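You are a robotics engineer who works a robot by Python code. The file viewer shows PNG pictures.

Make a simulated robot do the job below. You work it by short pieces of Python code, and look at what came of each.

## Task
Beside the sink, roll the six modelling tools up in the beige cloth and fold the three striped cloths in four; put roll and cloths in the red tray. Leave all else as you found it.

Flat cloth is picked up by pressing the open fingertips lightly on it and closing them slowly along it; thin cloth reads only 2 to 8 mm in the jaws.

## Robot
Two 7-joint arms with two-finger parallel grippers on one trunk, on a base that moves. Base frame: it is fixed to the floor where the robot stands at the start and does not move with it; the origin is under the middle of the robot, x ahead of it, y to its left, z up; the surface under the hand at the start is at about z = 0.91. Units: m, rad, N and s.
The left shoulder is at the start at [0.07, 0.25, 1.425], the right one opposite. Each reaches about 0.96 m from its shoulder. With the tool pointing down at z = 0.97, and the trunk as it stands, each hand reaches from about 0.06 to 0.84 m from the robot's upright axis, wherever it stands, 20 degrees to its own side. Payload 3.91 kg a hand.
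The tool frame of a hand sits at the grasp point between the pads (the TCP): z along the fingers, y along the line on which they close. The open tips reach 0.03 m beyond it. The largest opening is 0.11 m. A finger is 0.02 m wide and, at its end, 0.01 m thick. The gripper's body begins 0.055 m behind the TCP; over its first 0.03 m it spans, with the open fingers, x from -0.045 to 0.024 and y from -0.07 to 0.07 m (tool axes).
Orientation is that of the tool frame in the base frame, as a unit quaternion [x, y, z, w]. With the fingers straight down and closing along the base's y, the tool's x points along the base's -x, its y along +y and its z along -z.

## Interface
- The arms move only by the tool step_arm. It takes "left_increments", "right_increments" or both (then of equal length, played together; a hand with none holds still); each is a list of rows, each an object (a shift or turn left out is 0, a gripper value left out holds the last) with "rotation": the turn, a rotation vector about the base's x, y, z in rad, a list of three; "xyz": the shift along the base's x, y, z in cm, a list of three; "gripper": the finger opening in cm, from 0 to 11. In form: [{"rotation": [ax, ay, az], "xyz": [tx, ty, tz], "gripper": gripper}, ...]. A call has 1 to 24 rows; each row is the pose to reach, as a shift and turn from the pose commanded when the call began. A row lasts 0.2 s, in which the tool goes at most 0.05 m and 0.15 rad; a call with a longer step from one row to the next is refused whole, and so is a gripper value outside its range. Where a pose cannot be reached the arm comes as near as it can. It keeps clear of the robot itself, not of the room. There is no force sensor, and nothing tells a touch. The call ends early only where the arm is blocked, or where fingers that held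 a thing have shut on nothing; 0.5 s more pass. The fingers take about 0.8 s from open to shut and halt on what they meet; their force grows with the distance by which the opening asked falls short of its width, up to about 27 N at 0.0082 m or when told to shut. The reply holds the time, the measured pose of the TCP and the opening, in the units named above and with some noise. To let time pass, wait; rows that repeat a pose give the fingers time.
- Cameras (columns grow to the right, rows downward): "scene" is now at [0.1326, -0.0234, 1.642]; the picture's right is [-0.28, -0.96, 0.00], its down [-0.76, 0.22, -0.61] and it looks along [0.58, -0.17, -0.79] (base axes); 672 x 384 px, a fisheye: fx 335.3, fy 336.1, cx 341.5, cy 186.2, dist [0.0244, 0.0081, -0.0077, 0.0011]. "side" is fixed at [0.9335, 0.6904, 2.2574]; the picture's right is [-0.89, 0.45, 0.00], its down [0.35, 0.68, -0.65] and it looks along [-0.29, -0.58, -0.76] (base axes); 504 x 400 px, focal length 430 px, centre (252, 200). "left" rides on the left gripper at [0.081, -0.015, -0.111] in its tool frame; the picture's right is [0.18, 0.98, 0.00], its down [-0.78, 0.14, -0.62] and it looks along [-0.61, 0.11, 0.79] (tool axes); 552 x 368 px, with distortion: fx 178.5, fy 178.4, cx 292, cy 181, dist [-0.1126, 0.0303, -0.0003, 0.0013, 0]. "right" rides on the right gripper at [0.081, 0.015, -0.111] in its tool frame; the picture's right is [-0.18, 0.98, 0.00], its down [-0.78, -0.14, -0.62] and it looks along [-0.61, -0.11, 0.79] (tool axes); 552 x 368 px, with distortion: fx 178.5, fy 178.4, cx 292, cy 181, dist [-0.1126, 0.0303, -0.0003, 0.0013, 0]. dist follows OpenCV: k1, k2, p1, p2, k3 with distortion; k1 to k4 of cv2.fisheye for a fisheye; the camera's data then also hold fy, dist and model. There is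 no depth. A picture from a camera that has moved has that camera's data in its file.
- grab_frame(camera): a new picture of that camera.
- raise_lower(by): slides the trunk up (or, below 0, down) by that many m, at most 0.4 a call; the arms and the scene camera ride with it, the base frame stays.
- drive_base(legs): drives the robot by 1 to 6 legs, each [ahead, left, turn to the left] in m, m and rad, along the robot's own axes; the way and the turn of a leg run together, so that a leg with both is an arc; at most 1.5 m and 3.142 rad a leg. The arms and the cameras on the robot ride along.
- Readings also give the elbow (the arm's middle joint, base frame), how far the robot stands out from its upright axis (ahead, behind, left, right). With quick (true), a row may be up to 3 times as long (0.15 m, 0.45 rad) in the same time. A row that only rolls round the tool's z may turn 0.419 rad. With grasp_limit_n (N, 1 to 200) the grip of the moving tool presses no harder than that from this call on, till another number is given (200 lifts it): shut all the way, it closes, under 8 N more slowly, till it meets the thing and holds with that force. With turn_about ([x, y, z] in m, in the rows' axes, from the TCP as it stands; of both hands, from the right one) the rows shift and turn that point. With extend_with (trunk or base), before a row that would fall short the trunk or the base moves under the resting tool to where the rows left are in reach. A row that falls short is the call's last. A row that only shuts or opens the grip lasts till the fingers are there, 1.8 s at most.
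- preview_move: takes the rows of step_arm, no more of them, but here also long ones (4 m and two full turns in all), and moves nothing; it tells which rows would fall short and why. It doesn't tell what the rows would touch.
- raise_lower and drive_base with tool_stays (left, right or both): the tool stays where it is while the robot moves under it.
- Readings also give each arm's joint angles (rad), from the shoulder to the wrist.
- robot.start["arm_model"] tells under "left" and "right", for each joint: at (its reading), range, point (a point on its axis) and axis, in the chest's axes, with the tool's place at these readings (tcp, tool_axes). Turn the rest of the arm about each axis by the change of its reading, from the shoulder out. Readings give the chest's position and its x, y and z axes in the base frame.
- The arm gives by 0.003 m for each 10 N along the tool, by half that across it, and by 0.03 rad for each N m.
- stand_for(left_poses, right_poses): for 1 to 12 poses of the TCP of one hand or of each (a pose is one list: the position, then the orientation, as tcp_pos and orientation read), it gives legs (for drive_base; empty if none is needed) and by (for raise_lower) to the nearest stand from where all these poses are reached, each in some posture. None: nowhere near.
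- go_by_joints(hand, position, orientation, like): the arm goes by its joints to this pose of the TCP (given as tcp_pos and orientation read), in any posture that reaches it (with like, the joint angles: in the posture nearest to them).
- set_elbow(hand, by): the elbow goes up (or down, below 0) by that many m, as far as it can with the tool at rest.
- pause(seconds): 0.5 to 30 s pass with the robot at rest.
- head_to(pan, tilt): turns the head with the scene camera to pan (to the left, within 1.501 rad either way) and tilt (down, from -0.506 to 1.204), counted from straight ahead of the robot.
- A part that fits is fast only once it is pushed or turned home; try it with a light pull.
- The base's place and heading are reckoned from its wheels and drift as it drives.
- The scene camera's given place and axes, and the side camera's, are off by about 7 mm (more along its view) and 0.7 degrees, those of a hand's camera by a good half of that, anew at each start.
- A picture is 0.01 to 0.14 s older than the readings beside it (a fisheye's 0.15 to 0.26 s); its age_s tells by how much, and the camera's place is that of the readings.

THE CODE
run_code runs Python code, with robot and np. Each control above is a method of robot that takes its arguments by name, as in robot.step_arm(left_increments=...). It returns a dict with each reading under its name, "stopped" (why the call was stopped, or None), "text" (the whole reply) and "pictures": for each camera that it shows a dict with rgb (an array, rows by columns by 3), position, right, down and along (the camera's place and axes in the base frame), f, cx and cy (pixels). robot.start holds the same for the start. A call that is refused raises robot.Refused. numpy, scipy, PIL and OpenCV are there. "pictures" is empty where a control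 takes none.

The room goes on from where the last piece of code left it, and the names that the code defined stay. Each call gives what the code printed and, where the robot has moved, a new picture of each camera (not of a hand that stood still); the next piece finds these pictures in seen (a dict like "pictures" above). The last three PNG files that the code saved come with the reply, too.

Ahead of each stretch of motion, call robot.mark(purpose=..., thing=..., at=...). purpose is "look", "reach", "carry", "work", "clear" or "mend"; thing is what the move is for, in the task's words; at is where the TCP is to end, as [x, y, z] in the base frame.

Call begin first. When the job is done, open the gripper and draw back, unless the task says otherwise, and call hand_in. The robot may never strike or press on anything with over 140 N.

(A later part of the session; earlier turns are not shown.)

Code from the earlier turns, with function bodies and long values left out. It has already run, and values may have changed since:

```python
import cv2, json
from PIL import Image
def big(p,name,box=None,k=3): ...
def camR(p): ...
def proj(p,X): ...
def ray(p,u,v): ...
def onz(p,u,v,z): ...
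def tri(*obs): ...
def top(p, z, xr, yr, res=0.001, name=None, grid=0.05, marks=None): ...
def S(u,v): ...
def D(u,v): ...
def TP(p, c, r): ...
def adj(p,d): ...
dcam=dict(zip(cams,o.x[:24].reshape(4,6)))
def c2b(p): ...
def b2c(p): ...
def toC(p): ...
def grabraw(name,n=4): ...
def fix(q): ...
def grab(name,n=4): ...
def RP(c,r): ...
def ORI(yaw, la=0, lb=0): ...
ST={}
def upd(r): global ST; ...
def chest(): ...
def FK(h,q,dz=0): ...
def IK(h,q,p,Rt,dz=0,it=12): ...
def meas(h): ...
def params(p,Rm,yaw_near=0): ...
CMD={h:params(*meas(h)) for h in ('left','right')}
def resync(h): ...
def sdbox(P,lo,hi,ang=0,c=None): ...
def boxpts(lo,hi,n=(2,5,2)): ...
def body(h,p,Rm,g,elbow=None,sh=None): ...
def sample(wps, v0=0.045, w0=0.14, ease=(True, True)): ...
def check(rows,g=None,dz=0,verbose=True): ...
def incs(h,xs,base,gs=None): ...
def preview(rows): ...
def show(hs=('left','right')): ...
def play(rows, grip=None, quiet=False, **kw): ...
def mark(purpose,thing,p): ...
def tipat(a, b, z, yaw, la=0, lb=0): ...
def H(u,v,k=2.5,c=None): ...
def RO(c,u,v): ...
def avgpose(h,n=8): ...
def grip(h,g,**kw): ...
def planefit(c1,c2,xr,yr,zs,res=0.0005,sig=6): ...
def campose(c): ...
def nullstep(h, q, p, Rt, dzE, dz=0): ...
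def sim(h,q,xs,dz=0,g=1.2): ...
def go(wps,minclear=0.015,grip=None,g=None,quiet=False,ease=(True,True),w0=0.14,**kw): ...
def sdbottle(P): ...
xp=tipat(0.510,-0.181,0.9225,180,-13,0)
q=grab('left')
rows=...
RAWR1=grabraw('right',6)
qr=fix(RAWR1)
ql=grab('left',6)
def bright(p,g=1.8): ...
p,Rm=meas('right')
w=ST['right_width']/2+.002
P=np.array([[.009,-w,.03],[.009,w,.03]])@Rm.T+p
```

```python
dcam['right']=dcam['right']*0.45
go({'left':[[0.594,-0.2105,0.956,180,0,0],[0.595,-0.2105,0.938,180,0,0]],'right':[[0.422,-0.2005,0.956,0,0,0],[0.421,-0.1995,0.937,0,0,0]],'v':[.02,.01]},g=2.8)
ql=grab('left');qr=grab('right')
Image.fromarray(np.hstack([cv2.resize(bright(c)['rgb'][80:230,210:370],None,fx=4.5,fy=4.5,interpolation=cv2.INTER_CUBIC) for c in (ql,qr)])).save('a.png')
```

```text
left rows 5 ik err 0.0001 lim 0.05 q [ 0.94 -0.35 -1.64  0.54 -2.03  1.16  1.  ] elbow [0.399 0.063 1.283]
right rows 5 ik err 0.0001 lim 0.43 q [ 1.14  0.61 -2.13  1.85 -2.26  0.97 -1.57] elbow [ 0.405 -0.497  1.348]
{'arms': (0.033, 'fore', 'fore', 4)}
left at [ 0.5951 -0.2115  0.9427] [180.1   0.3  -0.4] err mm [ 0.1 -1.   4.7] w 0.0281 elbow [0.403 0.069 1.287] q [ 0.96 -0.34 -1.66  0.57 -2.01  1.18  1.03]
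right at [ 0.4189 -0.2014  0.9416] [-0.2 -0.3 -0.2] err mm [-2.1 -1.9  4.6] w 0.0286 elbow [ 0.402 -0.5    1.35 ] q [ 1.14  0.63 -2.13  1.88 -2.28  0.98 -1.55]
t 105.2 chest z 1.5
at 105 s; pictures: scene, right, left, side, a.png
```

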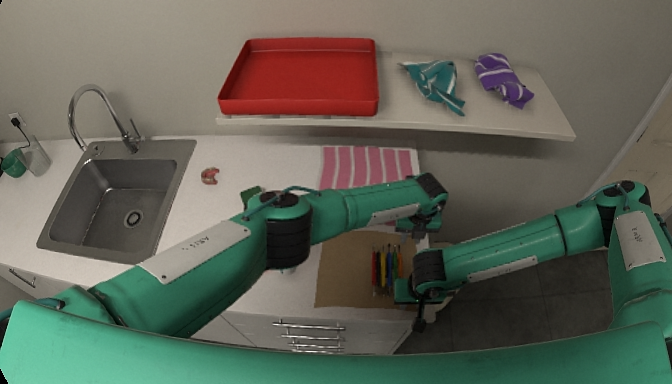

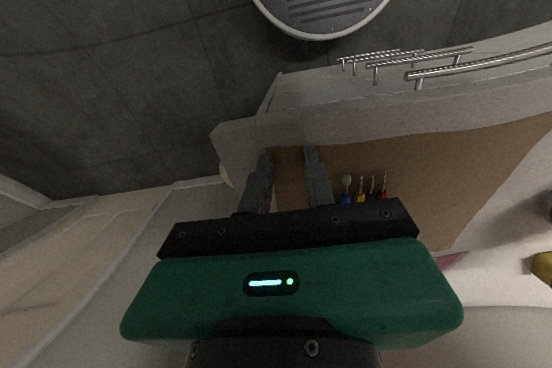

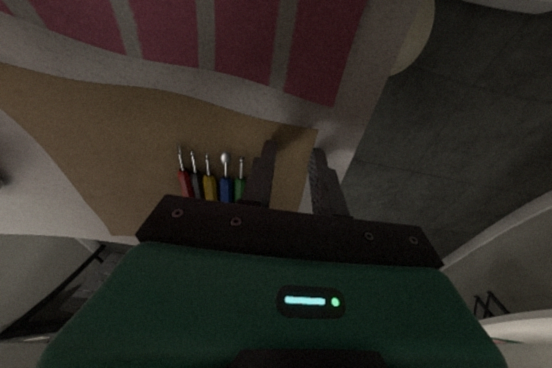

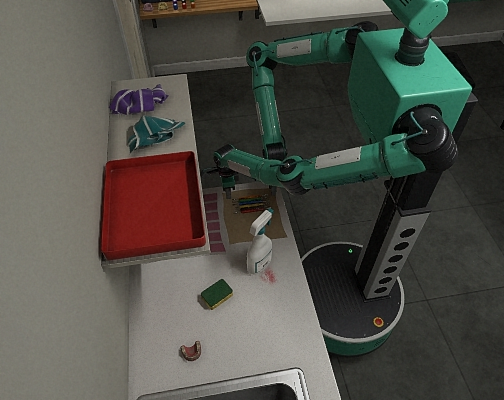

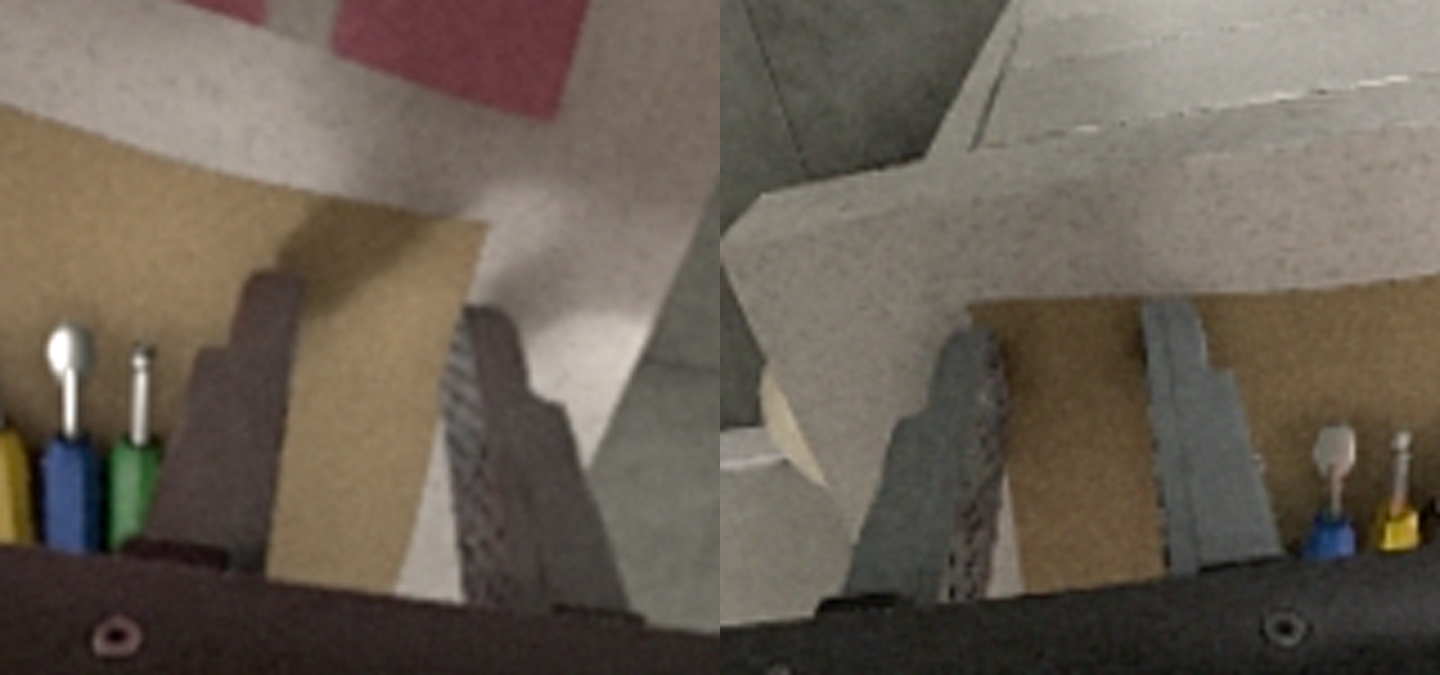

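```python
def pinch(hs,steps=(2.3,1.8,1.3,0.7,0),dz=0.0,lim=200):
    rows={h:np.array([CMD[h]+[0,0,dz,0,0,0]]*len(steps)) for h in hs}; rows['k']=np.zeros(len(steps))
    return play(rows,grip={h:dict(enumerate(steps)) for h in hs},grasp_limit_n=lim)
def hands(name='a.png',box=(190,60,390,230),k=3.6,g=1.6,hs=('left','right')):
    cs=[grab(h) for h in hs]
    Image.fromarray(np.hstack([cv2.resize(bright(c,g)['rgb'][box[1]:box[3],box[0]:box[2]],None,fx=k,fy=k,interpolation=cv2.INTER_CUBIC) for c in cs])).save(name); return cs
mark('work','beige cloth, pinch its right edge',CMD['left'])
pinch(('left','right'),dz=0.0015)
hands();
```

```text
left at [ 0.5957 -0.2108  0.9442] [180.1   0.5  -0.2] err mm [ 0.7 -0.3  4.7] w 0.0 elbow [0.405 0.071 1.287] q [ 0.96 -0.34 -1.66  0.59 -2.01  1.18  1.03]
right at [ 0.4195 -0.2008  0.9419] [-0.2 -0.2 -0.1] err mm [-1.5 -1.3  3.4] w 0.0077 elbow [ 0.402 -0.5    1.35 ] q [ 1.14  0.63 -2.13  1.88 -2.27  0.98 -1.56]
t 111.5 chest z 1.4998
at 112 s; pictures: scene, right, left, side, a.png
```

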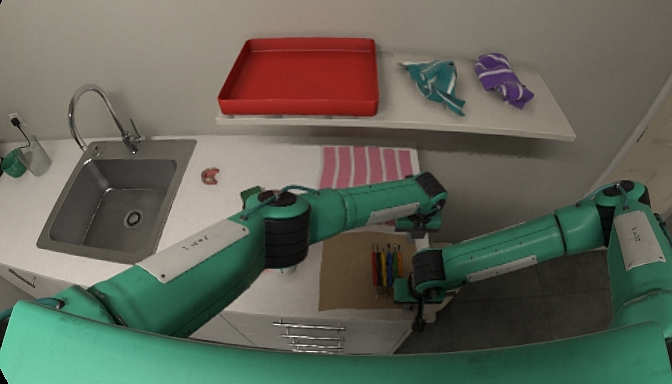

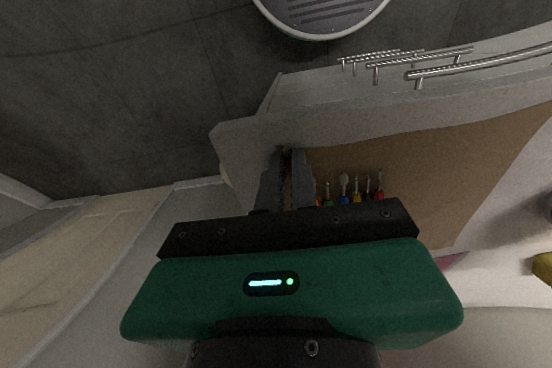

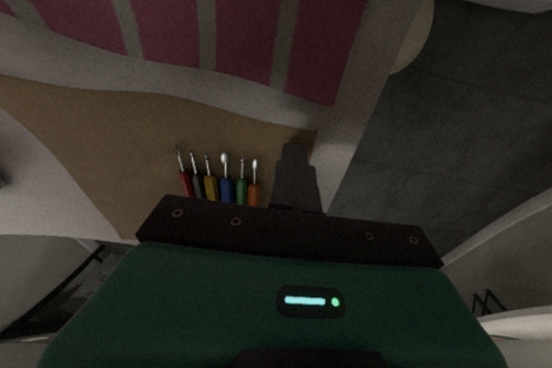

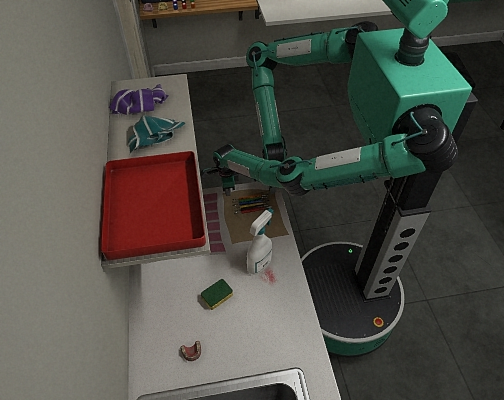

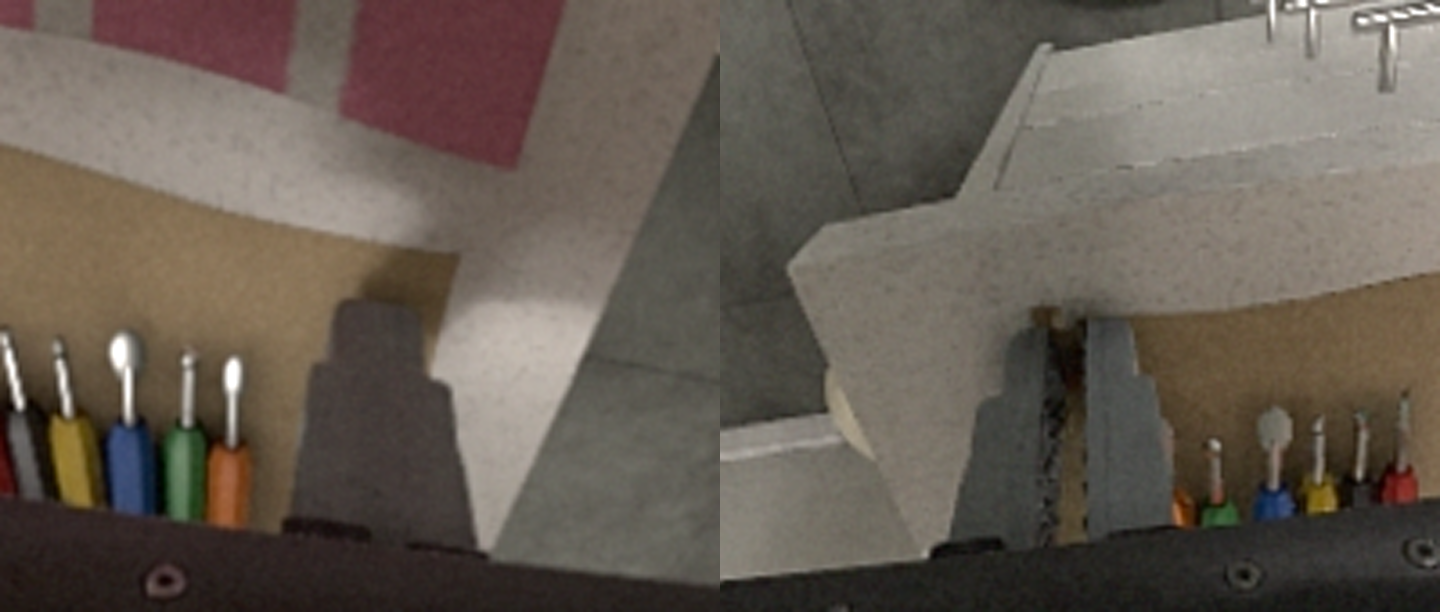

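```python
for dz in (0,-0.003,-0.008,-0.02):
    r=robot.preview_move(left_increments=[{'xyz':[0,0,dz*100]}]); print(dz,r['text'])
print(ST['text'])
sc_=grab('scene'); big(bright(sc_,1.4),'a.png',box=(300,160,480,330),k=7)
cl=grab('left',8); big(bright(cl,2.0),'b.png',box=(250,110,340,190),k=12)
cr=grab('right',8); big(bright(cr,2.0),'c.png',box=(240,130,330,215),k=12)
```

```text
0 every row is in reach
-0.003 every row is in reach
-0.008 left hand would fall short: row 1 (row 1: the arm would meet the robot's body; short by 0.007 m and 0.0 rad; the last pose is in reach with the trunk moved by -0.1 m; with extend_with the robot looks for a place from which the rows are in reach)
-0.02 left hand would fall short: row 1 (row 1: the arm would meet the robot's body; short by 0.019 m and 0.0 rad; the last pose is in reach with the trunk moved by -0.1 m; with extend_with the robot looks for a place from which the rows are in reach)
time_s: 111.5
left_tcp_pos: [0.5094, -0.3739, 0.9442]
left_orientation: [0.989, -0.145, -0.004, -0.002]
left_width: 0.0
left_joint angles: [0.963, -0.335, -1.658, 0.586, -2.009, 1.18, 1.033]
left_elbow: [0.4081, -0.049, 1.2872]
right_tcp_pos: [0.3436, -0.3134, 0.9419]
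right_orientation: [0.148, 0.989, 0.001, 0.002]
right_width: 0.0077
right_joint angles: [1.136, 0.63, -2.129, 1.876, -2.274, 0.981, -1.555]
right_elbow: [0.24, -0.595, 1.35]
left joints allow a turn about the tool's z of: [4.014, -0.524]
right joints allow a turn about the tool's z of: [5.411, -1.745]
trunk travel left (down, up): [-0.935, 0.005]
robot x, y, heading: [0.0215, -0.0369, -0.289]
stands out: [0.67, 0.29, 0.32, 0.56]
chest position: [0.0257, -0.0416, 1.4998]
chest axes: [[0.9589, -0.2838, -0.0034], [0.2838, 0.9589, 0.0016], [0.0028, -0.0025, 1.0]]
head pan, tilt: [0.03, 0.913]
at 112 s; pictures: scene, side, a.png, b.png, c.png
```

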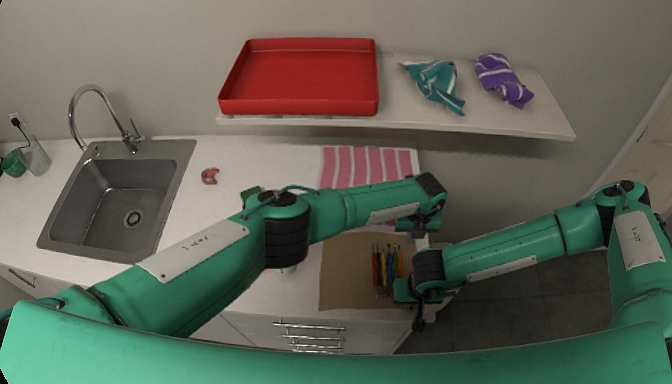

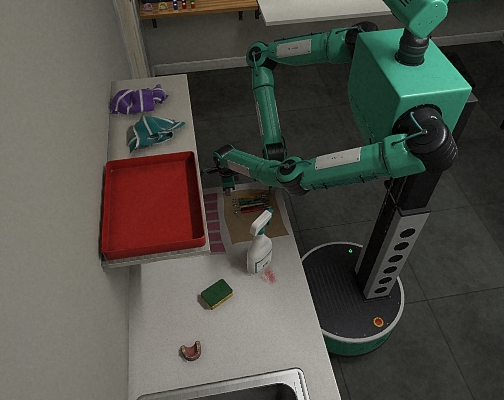

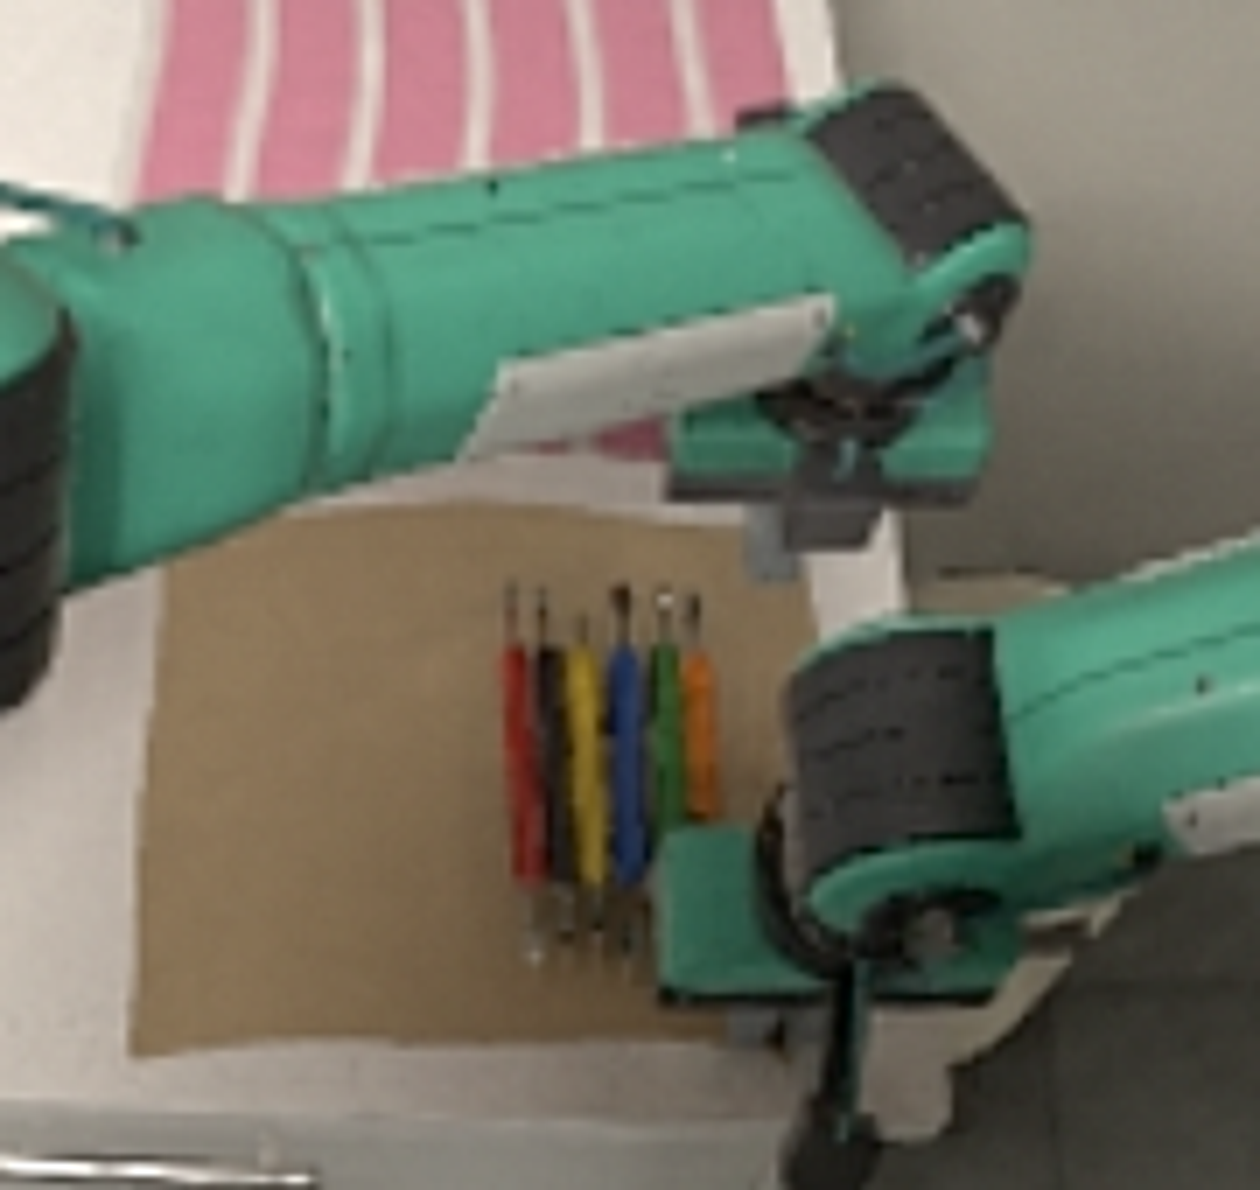

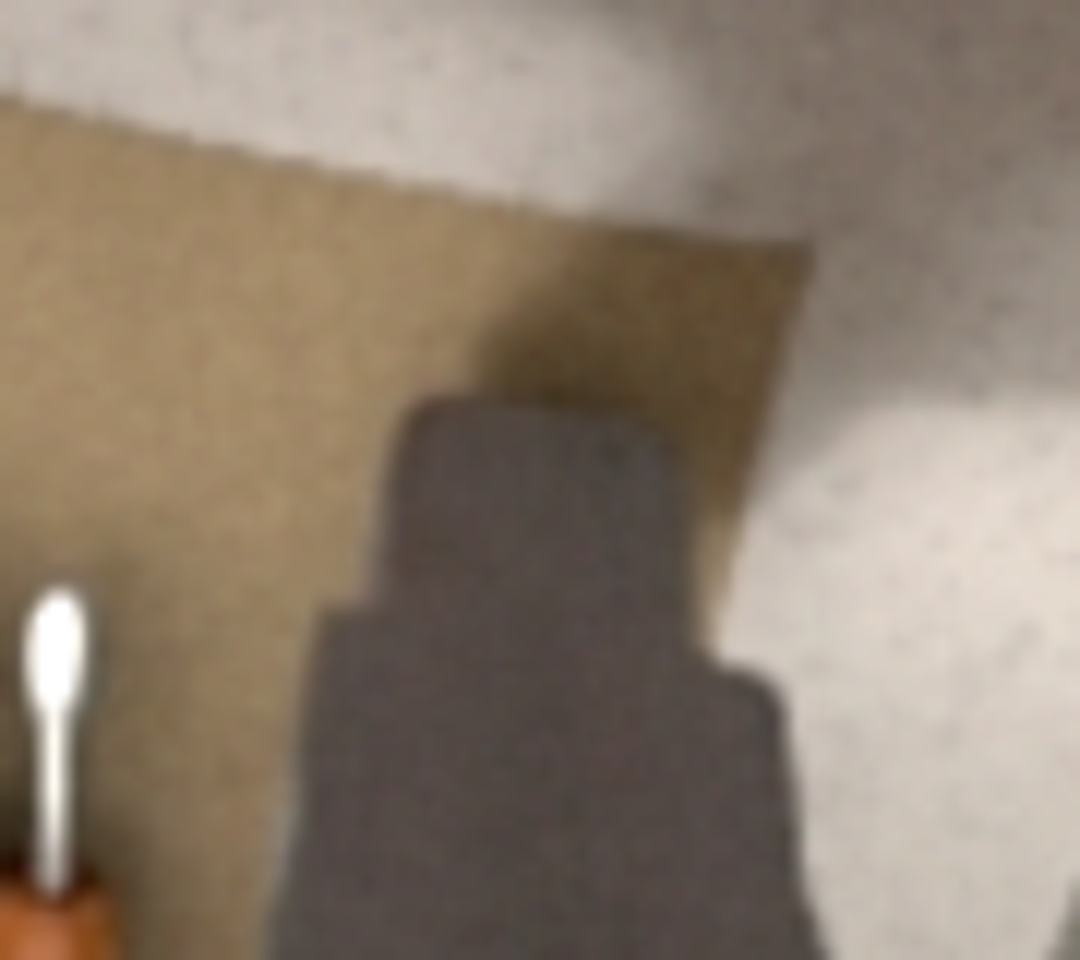

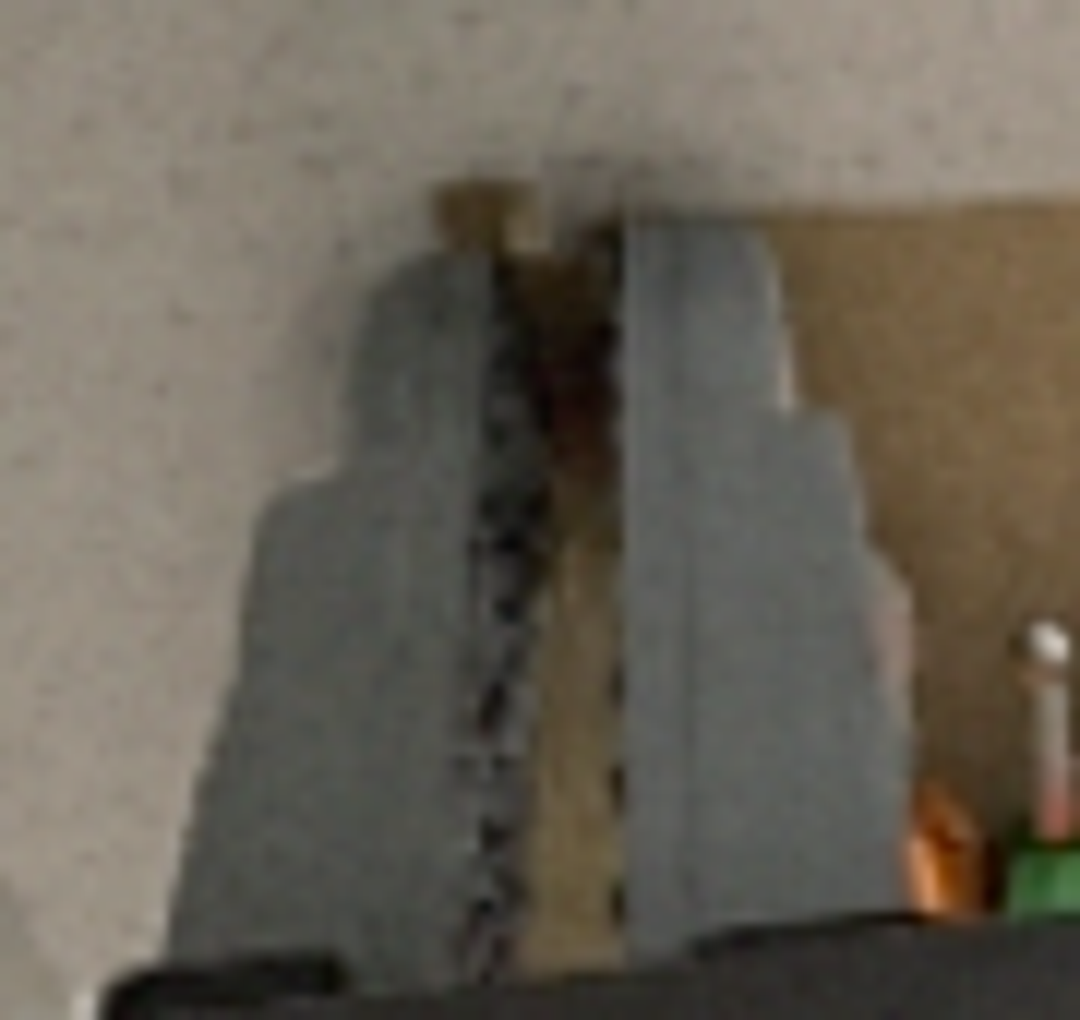

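```python
top(bright(cl),0.918,(0.50,0.66),(-0.26,-0.10),res=0.00025,name='a.png',grid=0.01)
for x in ([0.584,-0.212,0.937,180,-2,0],[0.584,-0.212,0.925,180,-2,0],[0.584,-0.212,0.915,180,-2,0]):
    r=robot.preview_move(left_increments=incs('left',[np.array(x)],CMD['left'])); print(x,r['text'])
```

```text
[0.584, -0.212, 0.937, 180, -2, 0] every row is in reach
[0.584, -0.212, 0.925, 180, -2, 0] every row is in reach
[0.584, -0.212, 0.915, 180, -2, 0] left hand would fall short: row 1 (row 1: the arm would meet the robot's body; short by 0.022 m and 0.035 rad; the last pose is in reach with the trunk moved by -0.1 m; with extend_with the robot looks for a place from which the rows are in reach)
at 112 s; pictures: scene, side, a.png
```

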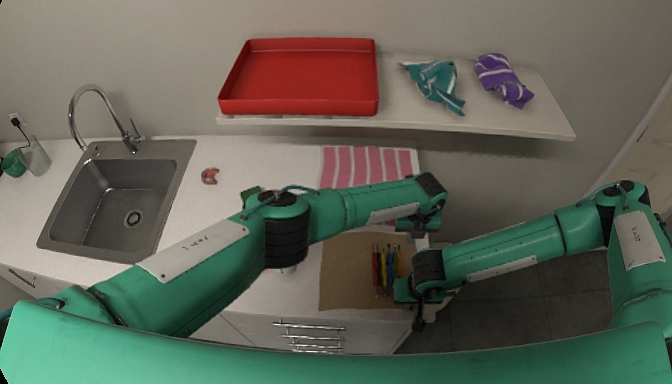

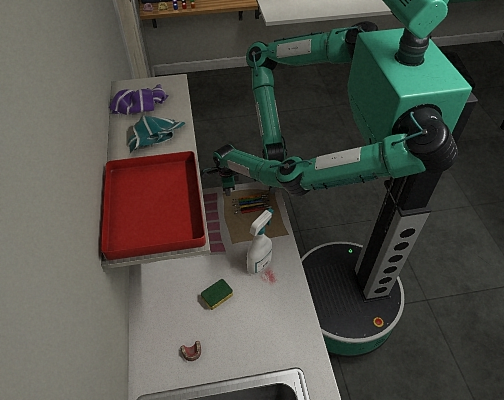

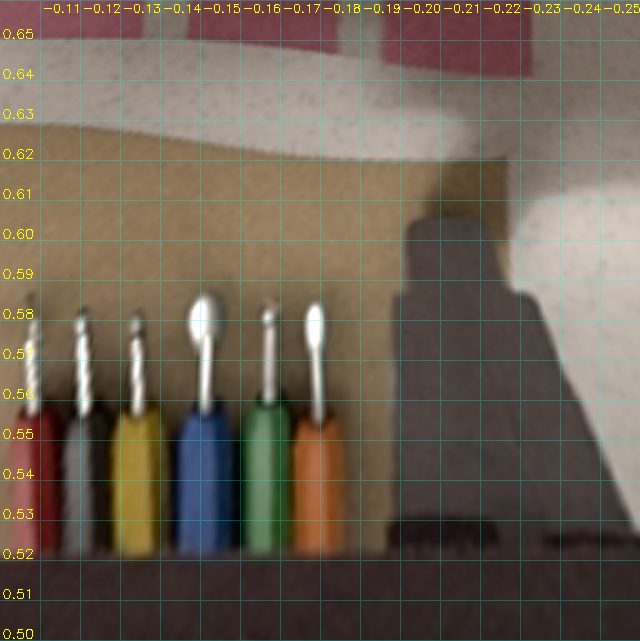

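```python
mark('mend','beige cloth, right edge',[0.585,-0.209,0.938])
rows={'left':np.array([[0.591,-0.2095,0.946,180,-1,0],[0.586,-0.209,0.947,180,-2,0],[0.584,-0.209,0.946,180,-2,0],[0.584,-0.209,0.941,180,-2,0],[0.584,-0.209,0.938,180,-2,0]]),'k':np.zeros(5)}
play(rows,grip={'left':{0:2.8}})
```

```text
left at [ 0.5836 -0.21    0.9433] [180.1  -1.4  -0.4] err mm [-0.4 -1.   5.3] w 0.0281 elbow [0.409 0.088 1.283] q [ 0.96 -0.29 -1.69  0.7  -2.05  1.18  1.13]
t 112.8 chest z 1.4997
at 113 s; pictures: scene, left, side
```

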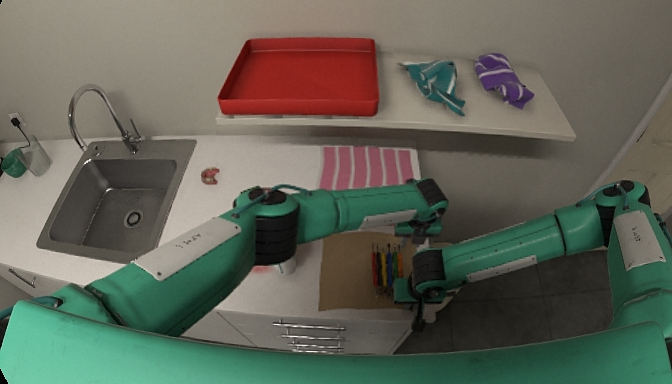

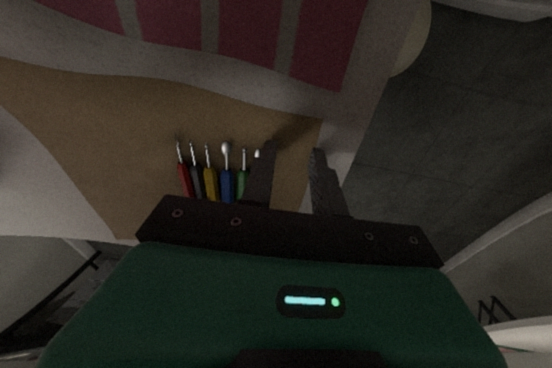

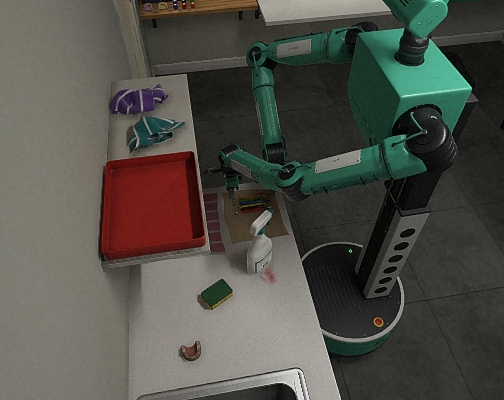

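```python
CMD['left'][2]+=0.004
play({'left':np.array([CMD['left']+[0,0,-0.0035,0,0,0]]),'k':np.zeros(1)})
pinch(('left',),steps=(2.1,1.4,0))
hands();
```

```text
left at [ 0.5837 -0.21    0.9396] [180.1  -1.5  -0.3] err mm [-0.3 -1.   1.1] w 0.0281 elbow [0.407 0.085 1.281] q [ 0.96 -0.3  -1.69  0.68 -2.05  1.17  1.12]
t 113.4 chest z 1.4998
left at [ 0.5838 -0.2098  0.9398] [180.1  -1.9  -0.5] err mm [-0.2 -0.8  1.3] w 0.0 elbow [0.408 0.085 1.282] q [ 0.96 -0.3  -1.7   0.69 -2.06  1.17  1.13]
t 114.4 chest z 1.4998
at 114 s; pictures: scene, left, side, a.png
```

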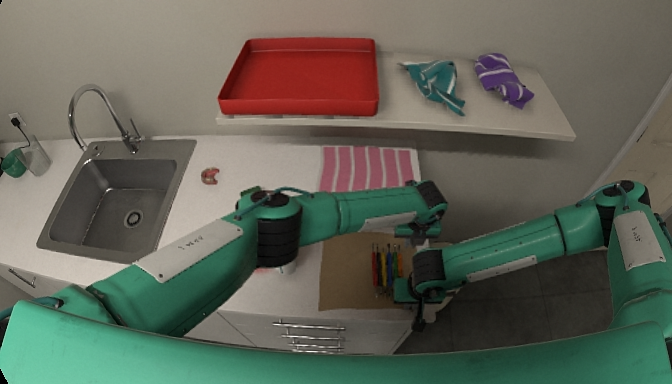

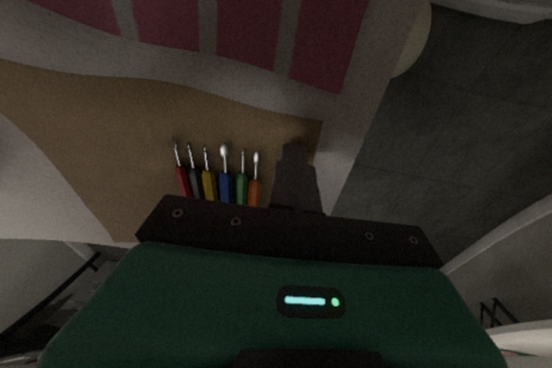

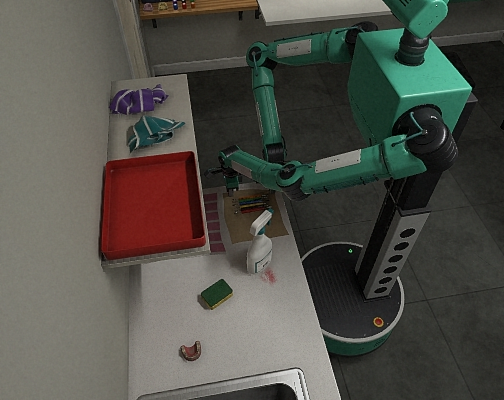

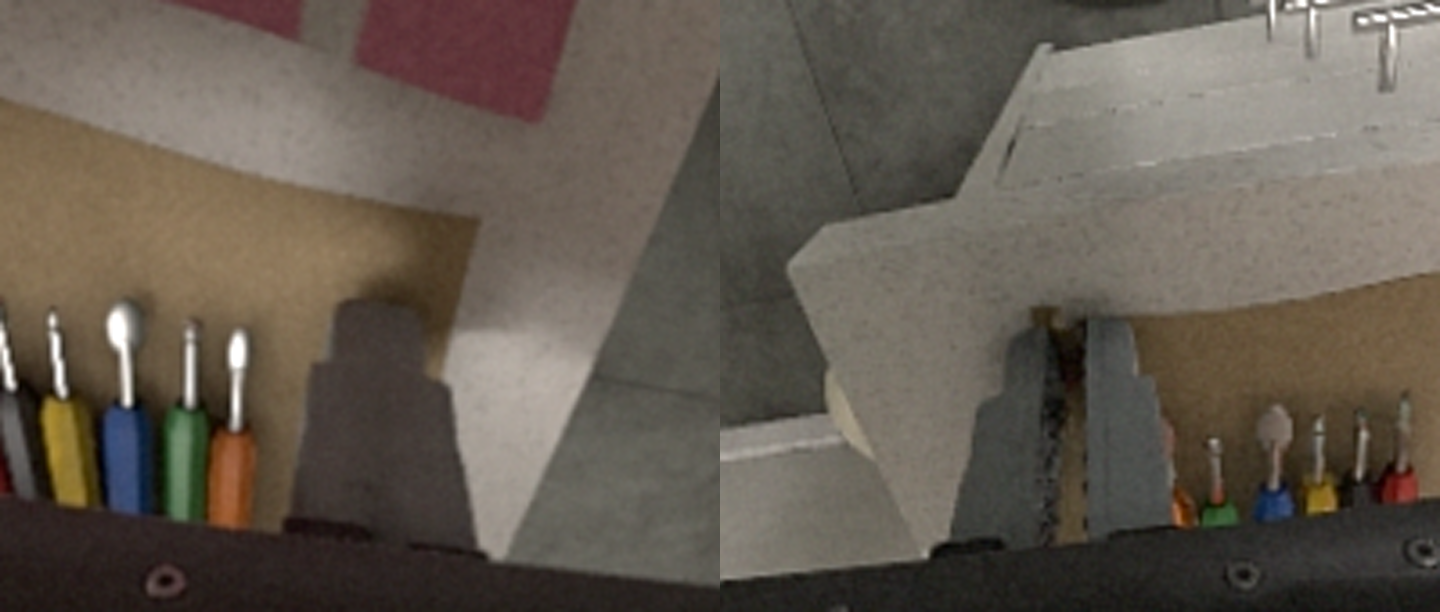

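```python
grip('left',2.8)
play({'left':np.array([CMD['left']+[0,0,-0.0045,0,0,0]]),'k':np.zeros(1)})
hands(hs=('left',),k=5);
```

```text
grip [0.0281] None
left at [ 0.5841 -0.2094  0.9384] [180.1  -1.7  -0. ] err mm [ 0.1 -0.4  4.4] w 0.0281 elbow [0.407 0.086 1.281] q [ 0.96 -0.3  -1.69  0.68 -2.06  1.16  1.12]
t 115.5 chest z 1.4999
at 115 s; pictures: scene, left, side, a.png
```

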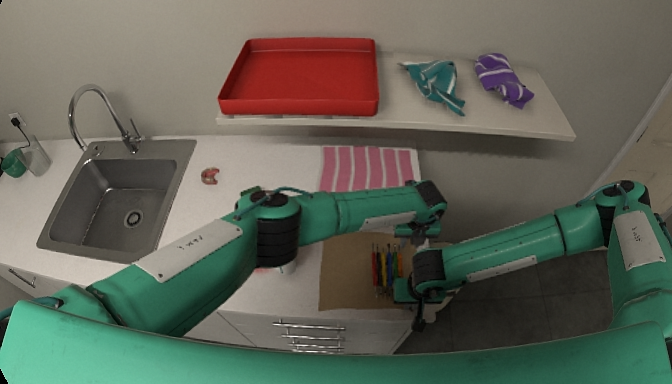

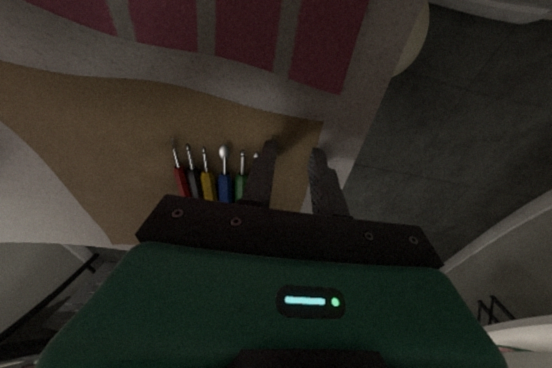

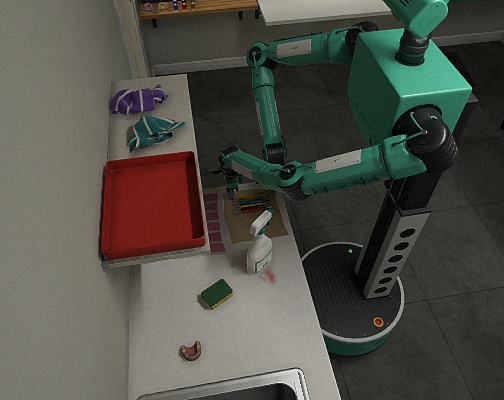

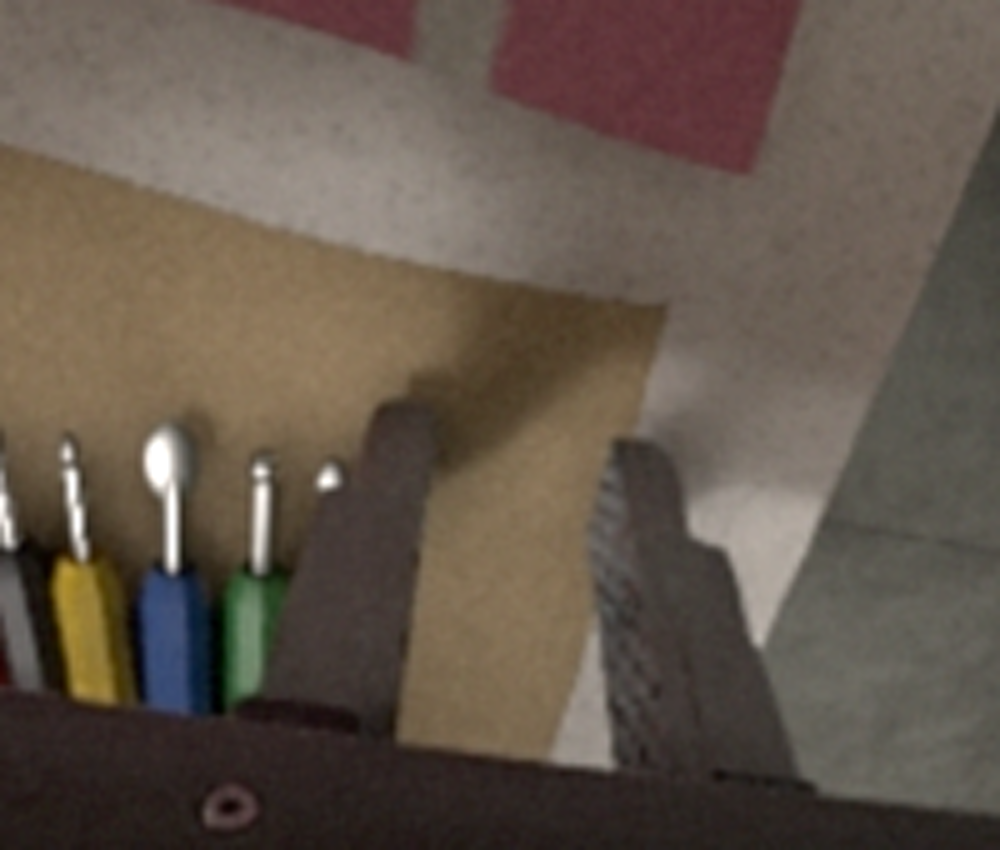

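```python
mark('work','beige cloth, pinch its right edge',CMD['left'])
pinch(('left',),steps=(2.1,1.4,0))
hands();
```

```text
left at [ 0.5845 -0.2105  0.938 ] [ 1.801e+02 -1.500e+00  1.000e-01] err mm [ 0.5 -1.5  4. ] w 0.0019 elbow [0.406 0.084 1.281] q [ 0.96 -0.3  -1.69  0.67 -2.05  1.16  1.11]
t 117.1 chest z 1.4998
at 117 s; pictures: scene, left, side, a.png
```

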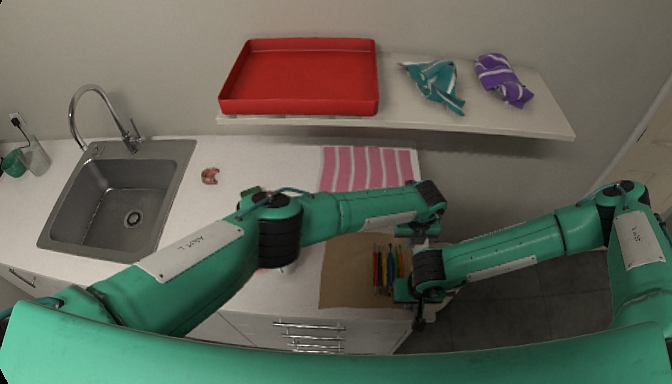

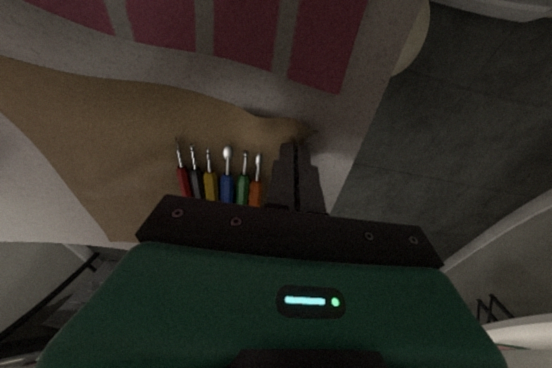

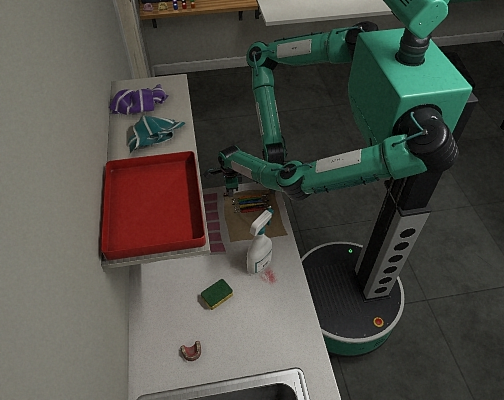

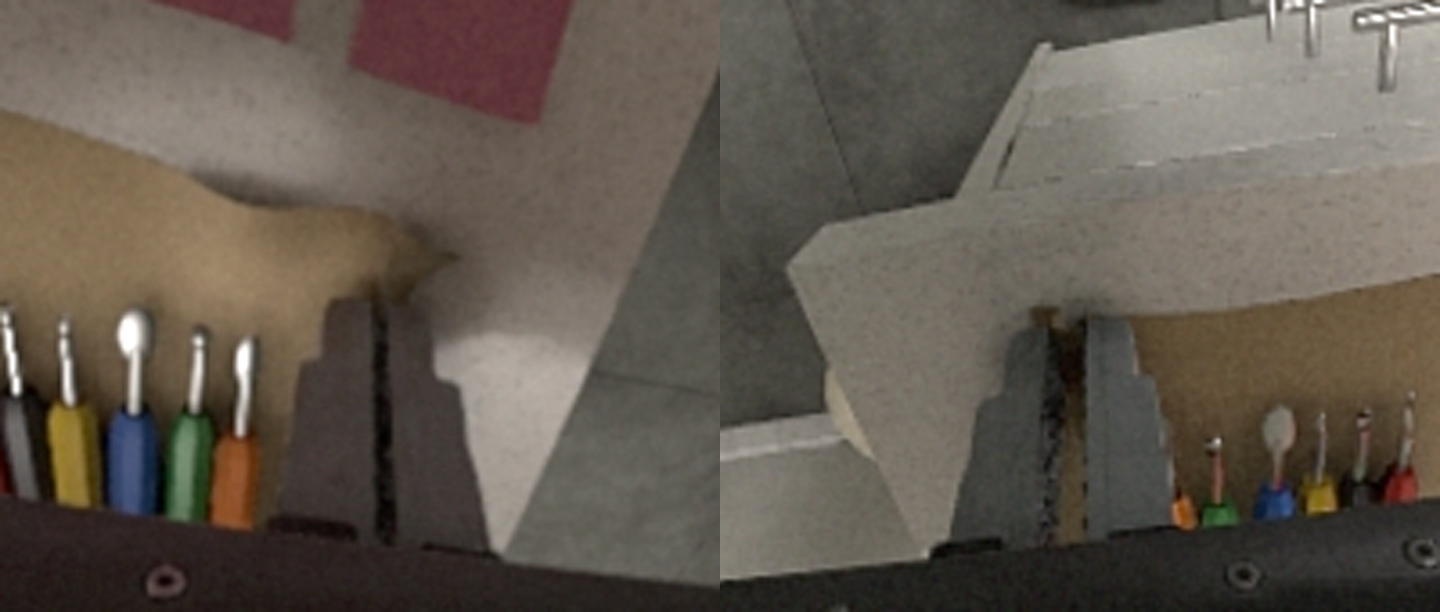

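```python
ZL=0.9085; ZR=0.9115   # fingertip height at touch, as each arm reckons it
mark('work','beige cloth, lay its edge over the tools',[0.585,-0.115,0.96])
def two(seq,aL=0.585,aR=0.421,dbR=0.0,laL=-2,laR=0):
    return {'left':[tipat(aL,b,ZL+h,180,laL,lb) for b,h,lb in seq],'right':[tipat(aR,b+dbR*(1-i/len(seq)),ZR+h,0,laR,lb) for i,(b,h,lb) in enumerate(seq)]}
w=two([(-0.203,0.016,2),(-0.183,0.029,9),(-0.155,0.031,17),(-0.128,0.024,22)],dbR=0.008); w['v']=[.012]*4
go(w,g=0.5,w0=0.08)
hands(box=(150,40,430,230),k=2.6)
big(bright(grab('scene'),1.4),'b.png',box=(300,200,460,330),k=7)
```

```text
left rows 11 ik err 0.0001 lim 0.10 q [ 0.94  0.16 -1.6   1.21 -1.97  0.89  1.07] elbow [0.419 0.264 1.264]
right rows 11 ik err 0.0001 lim 0.44 q [ 1.16  0.24 -2.12  1.71 -2.07  1.43 -1.42] elbow [ 0.457 -0.358  1.333]
{('left', 'bottle'): (-0.04, 'fore', 10), 'arms': (0.025, 'fore', 'fore', 0)}
Traceback (most recent call last):
  File "code40", line 7, in <module>
    go(w,g=0.5,w0=0.08)
    ~~^^^^^^^^^^^^^^^^^
  File "code18", line 5, in go
    if bad: raise RuntimeError('too close %s'%bad)
            ^^^^^^^^^^^^^^^^^^^^^^^^^^^^^^^^^^^^^^
RuntimeError: too close {('left', 'bottle'): (-0.04, 'fore', 10)}
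at 117 s; pictures: none, as the robot has not moved
```

```python
for lb in (0,-6,-12):
  for h in (0.024,0.032):
    w=two([(-0.203,0.016,0),(-0.183,0.029,lb/3),(-0.155,0.033,lb*2/3),(-0.128,h,lb)],dbR=0.008); w['v']=[.012]*4
    rows=sample(w); print(lb,h); check(rows,g=0.5)
```

```text
0 0.024
left rows 10 ik err 0.0002 lim 0.10 q [ 1.02 -0.04 -1.72  1.05 -2.04  1.2   1.22] elbow [0.439 0.187 1.291]
right rows 10 ik err 0.0002 lim 0.44 q [ 1.15  0.47 -2.07  1.85 -2.2   1.07 -1.49] elbow [ 0.431 -0.446  1.342]
{('left', 'bottle'): (0.008, 'fore', 9), 'arms': (0.025, 'fore', 'fore', 0)}
0 0.032
left rows 10 ik err 0.0002 lim 0.10 q [ 1.03 -0.03 -1.72  1.08 -2.04  1.21  1.23] elbow [0.441 0.19  1.294]
right rows 10 ik err 0.0002 lim 0.44 q [ 1.16  0.48 -2.07  1.87 -2.19  1.09 -1.49] elbow [ 0.432 -0.448  1.346]
{('left', 'bottle'): (0.012, 'fore', 9), 'arms': (0.025, 'fore', 'fore', 0)}
-6 0.024
left rows 10 ik err 0.0002 lim 0.10 q [ 1.03 -0.1  -1.75  0.98 -2.05  1.28  1.23] elbow [0.438 0.161 1.295]
right rows 10 ik err 0.0001 lim 0.44 q [ 1.13  0.54 -2.06  1.87 -2.23  0.97 -1.52] elbow [ 0.419 -0.468  1.343]
{('left', 'bottle'): (0.02, 'fore', 9), 'arms': (0.025, 'fore', 'fore', 0)}
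-6 0.032
left rows 10 ik err 0.0002 lim 0.10 q [ 1.04 -0.09 -1.75  1.   -2.04  1.29  1.24] elbow [0.44  0.164 1.299]
right rows 10 ik err 0.0001 lim 0.44 q [ 1.15  0.54 -2.06  1.89 -2.22  0.98 -1.52] elbow [ 0.42  -0.47   1.347]
{('left', 'bottle'): (0.023, 'fore', 9), 'arms': (0.025, 'fore', 'fore', 0)}
-12 0.024
left rows 10 ik err 0.0002 lim 0.10 q [ 1.03 -0.17 -1.78  0.89 -2.05  1.36  1.22] elbow [0.434 0.133 1.298]
right rows 10 ik err 0.0002 lim 0.44 q [ 1.12  0.59 -2.05  1.88 -2.24  0.85 -1.57] elbow [ 0.406 -0.488  1.343]
{('left', 'bottle'): (0.035, 'fore', 9), 'arms': (0.025, 'fore', 'fore', 0)}
-12 0.032
left rows 9 ik err 0.0001 lim 0.10 q [ 1.05 -0.16 -1.77  0.92 -2.05  1.37  1.23] elbow [0.437 0.137 1.301]
right rows 9 ik err 0.0001 lim 0.44 q [ 1.13  0.6  -2.05  1.9  -2.23  0.86 -1.57] elbow [ 0.407 -0.491  1.347]
{('left', 'bottle'): (0.037, 'fore', 8), 'arms': (0.025, 'fore', 'fore', 0)}
at 117 s; pictures: none, as the robot has not moved
```

```python
w=two([(-0.203,0.016,0),(-0.183,0.029,-1),(-0.155,0.032,-3),(-0.128,0.026,-4)],dbR=0.008); w['v']=[.012]*4
go(w,g=0.5,w0=0.08)
hands(box=(150,40,430,230),k=2.6)
big(bright(grab('scene'),1.4),'b.png',box=(300,200,460,330),k=7)
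big(bright(grab('side'),1.4),'c.png',box=(200,160,310,260),k=9)
```

```text
left rows 10 ik err 0.0002 lim 0.10 q [ 1.03 -0.08 -1.74  1.01 -2.05  1.26  1.23] elbow [0.439 0.17  1.295]
right rows 10 ik err 0.0002 lim 0.44 q [ 1.14  0.52 -2.06  1.87 -2.22  1.01 -1.51] elbow [ 0.423 -0.462  1.344]
{('left', 'bottle'): (0.016, 'fore', 9), 'arms': (0.025, 'fore', 'fore', 0)}
left at [ 0.5841 -0.1303  0.9662] [180.1  -1.6  -3.9] err mm [ 0.2 -0.2  1.8] w 0.0017 elbow [0.439 0.175 1.291] q [ 1.02 -0.07 -1.71  1.04 -2.07  1.28  1.24]
right at [ 0.4192 -0.1292  0.9693] [-0.  -0.2 -3.9] err mm [-1.8 -1.1  1.9] w 0.0077 elbow [ 0.424 -0.462  1.345] q [ 1.15  0.52 -2.07  1.9  -2.24  1.01 -1.48]
t 119.4 chest z 1.5002
at 120 s; pictures: scene, right, left, side, a.png, b.png, c.png
```

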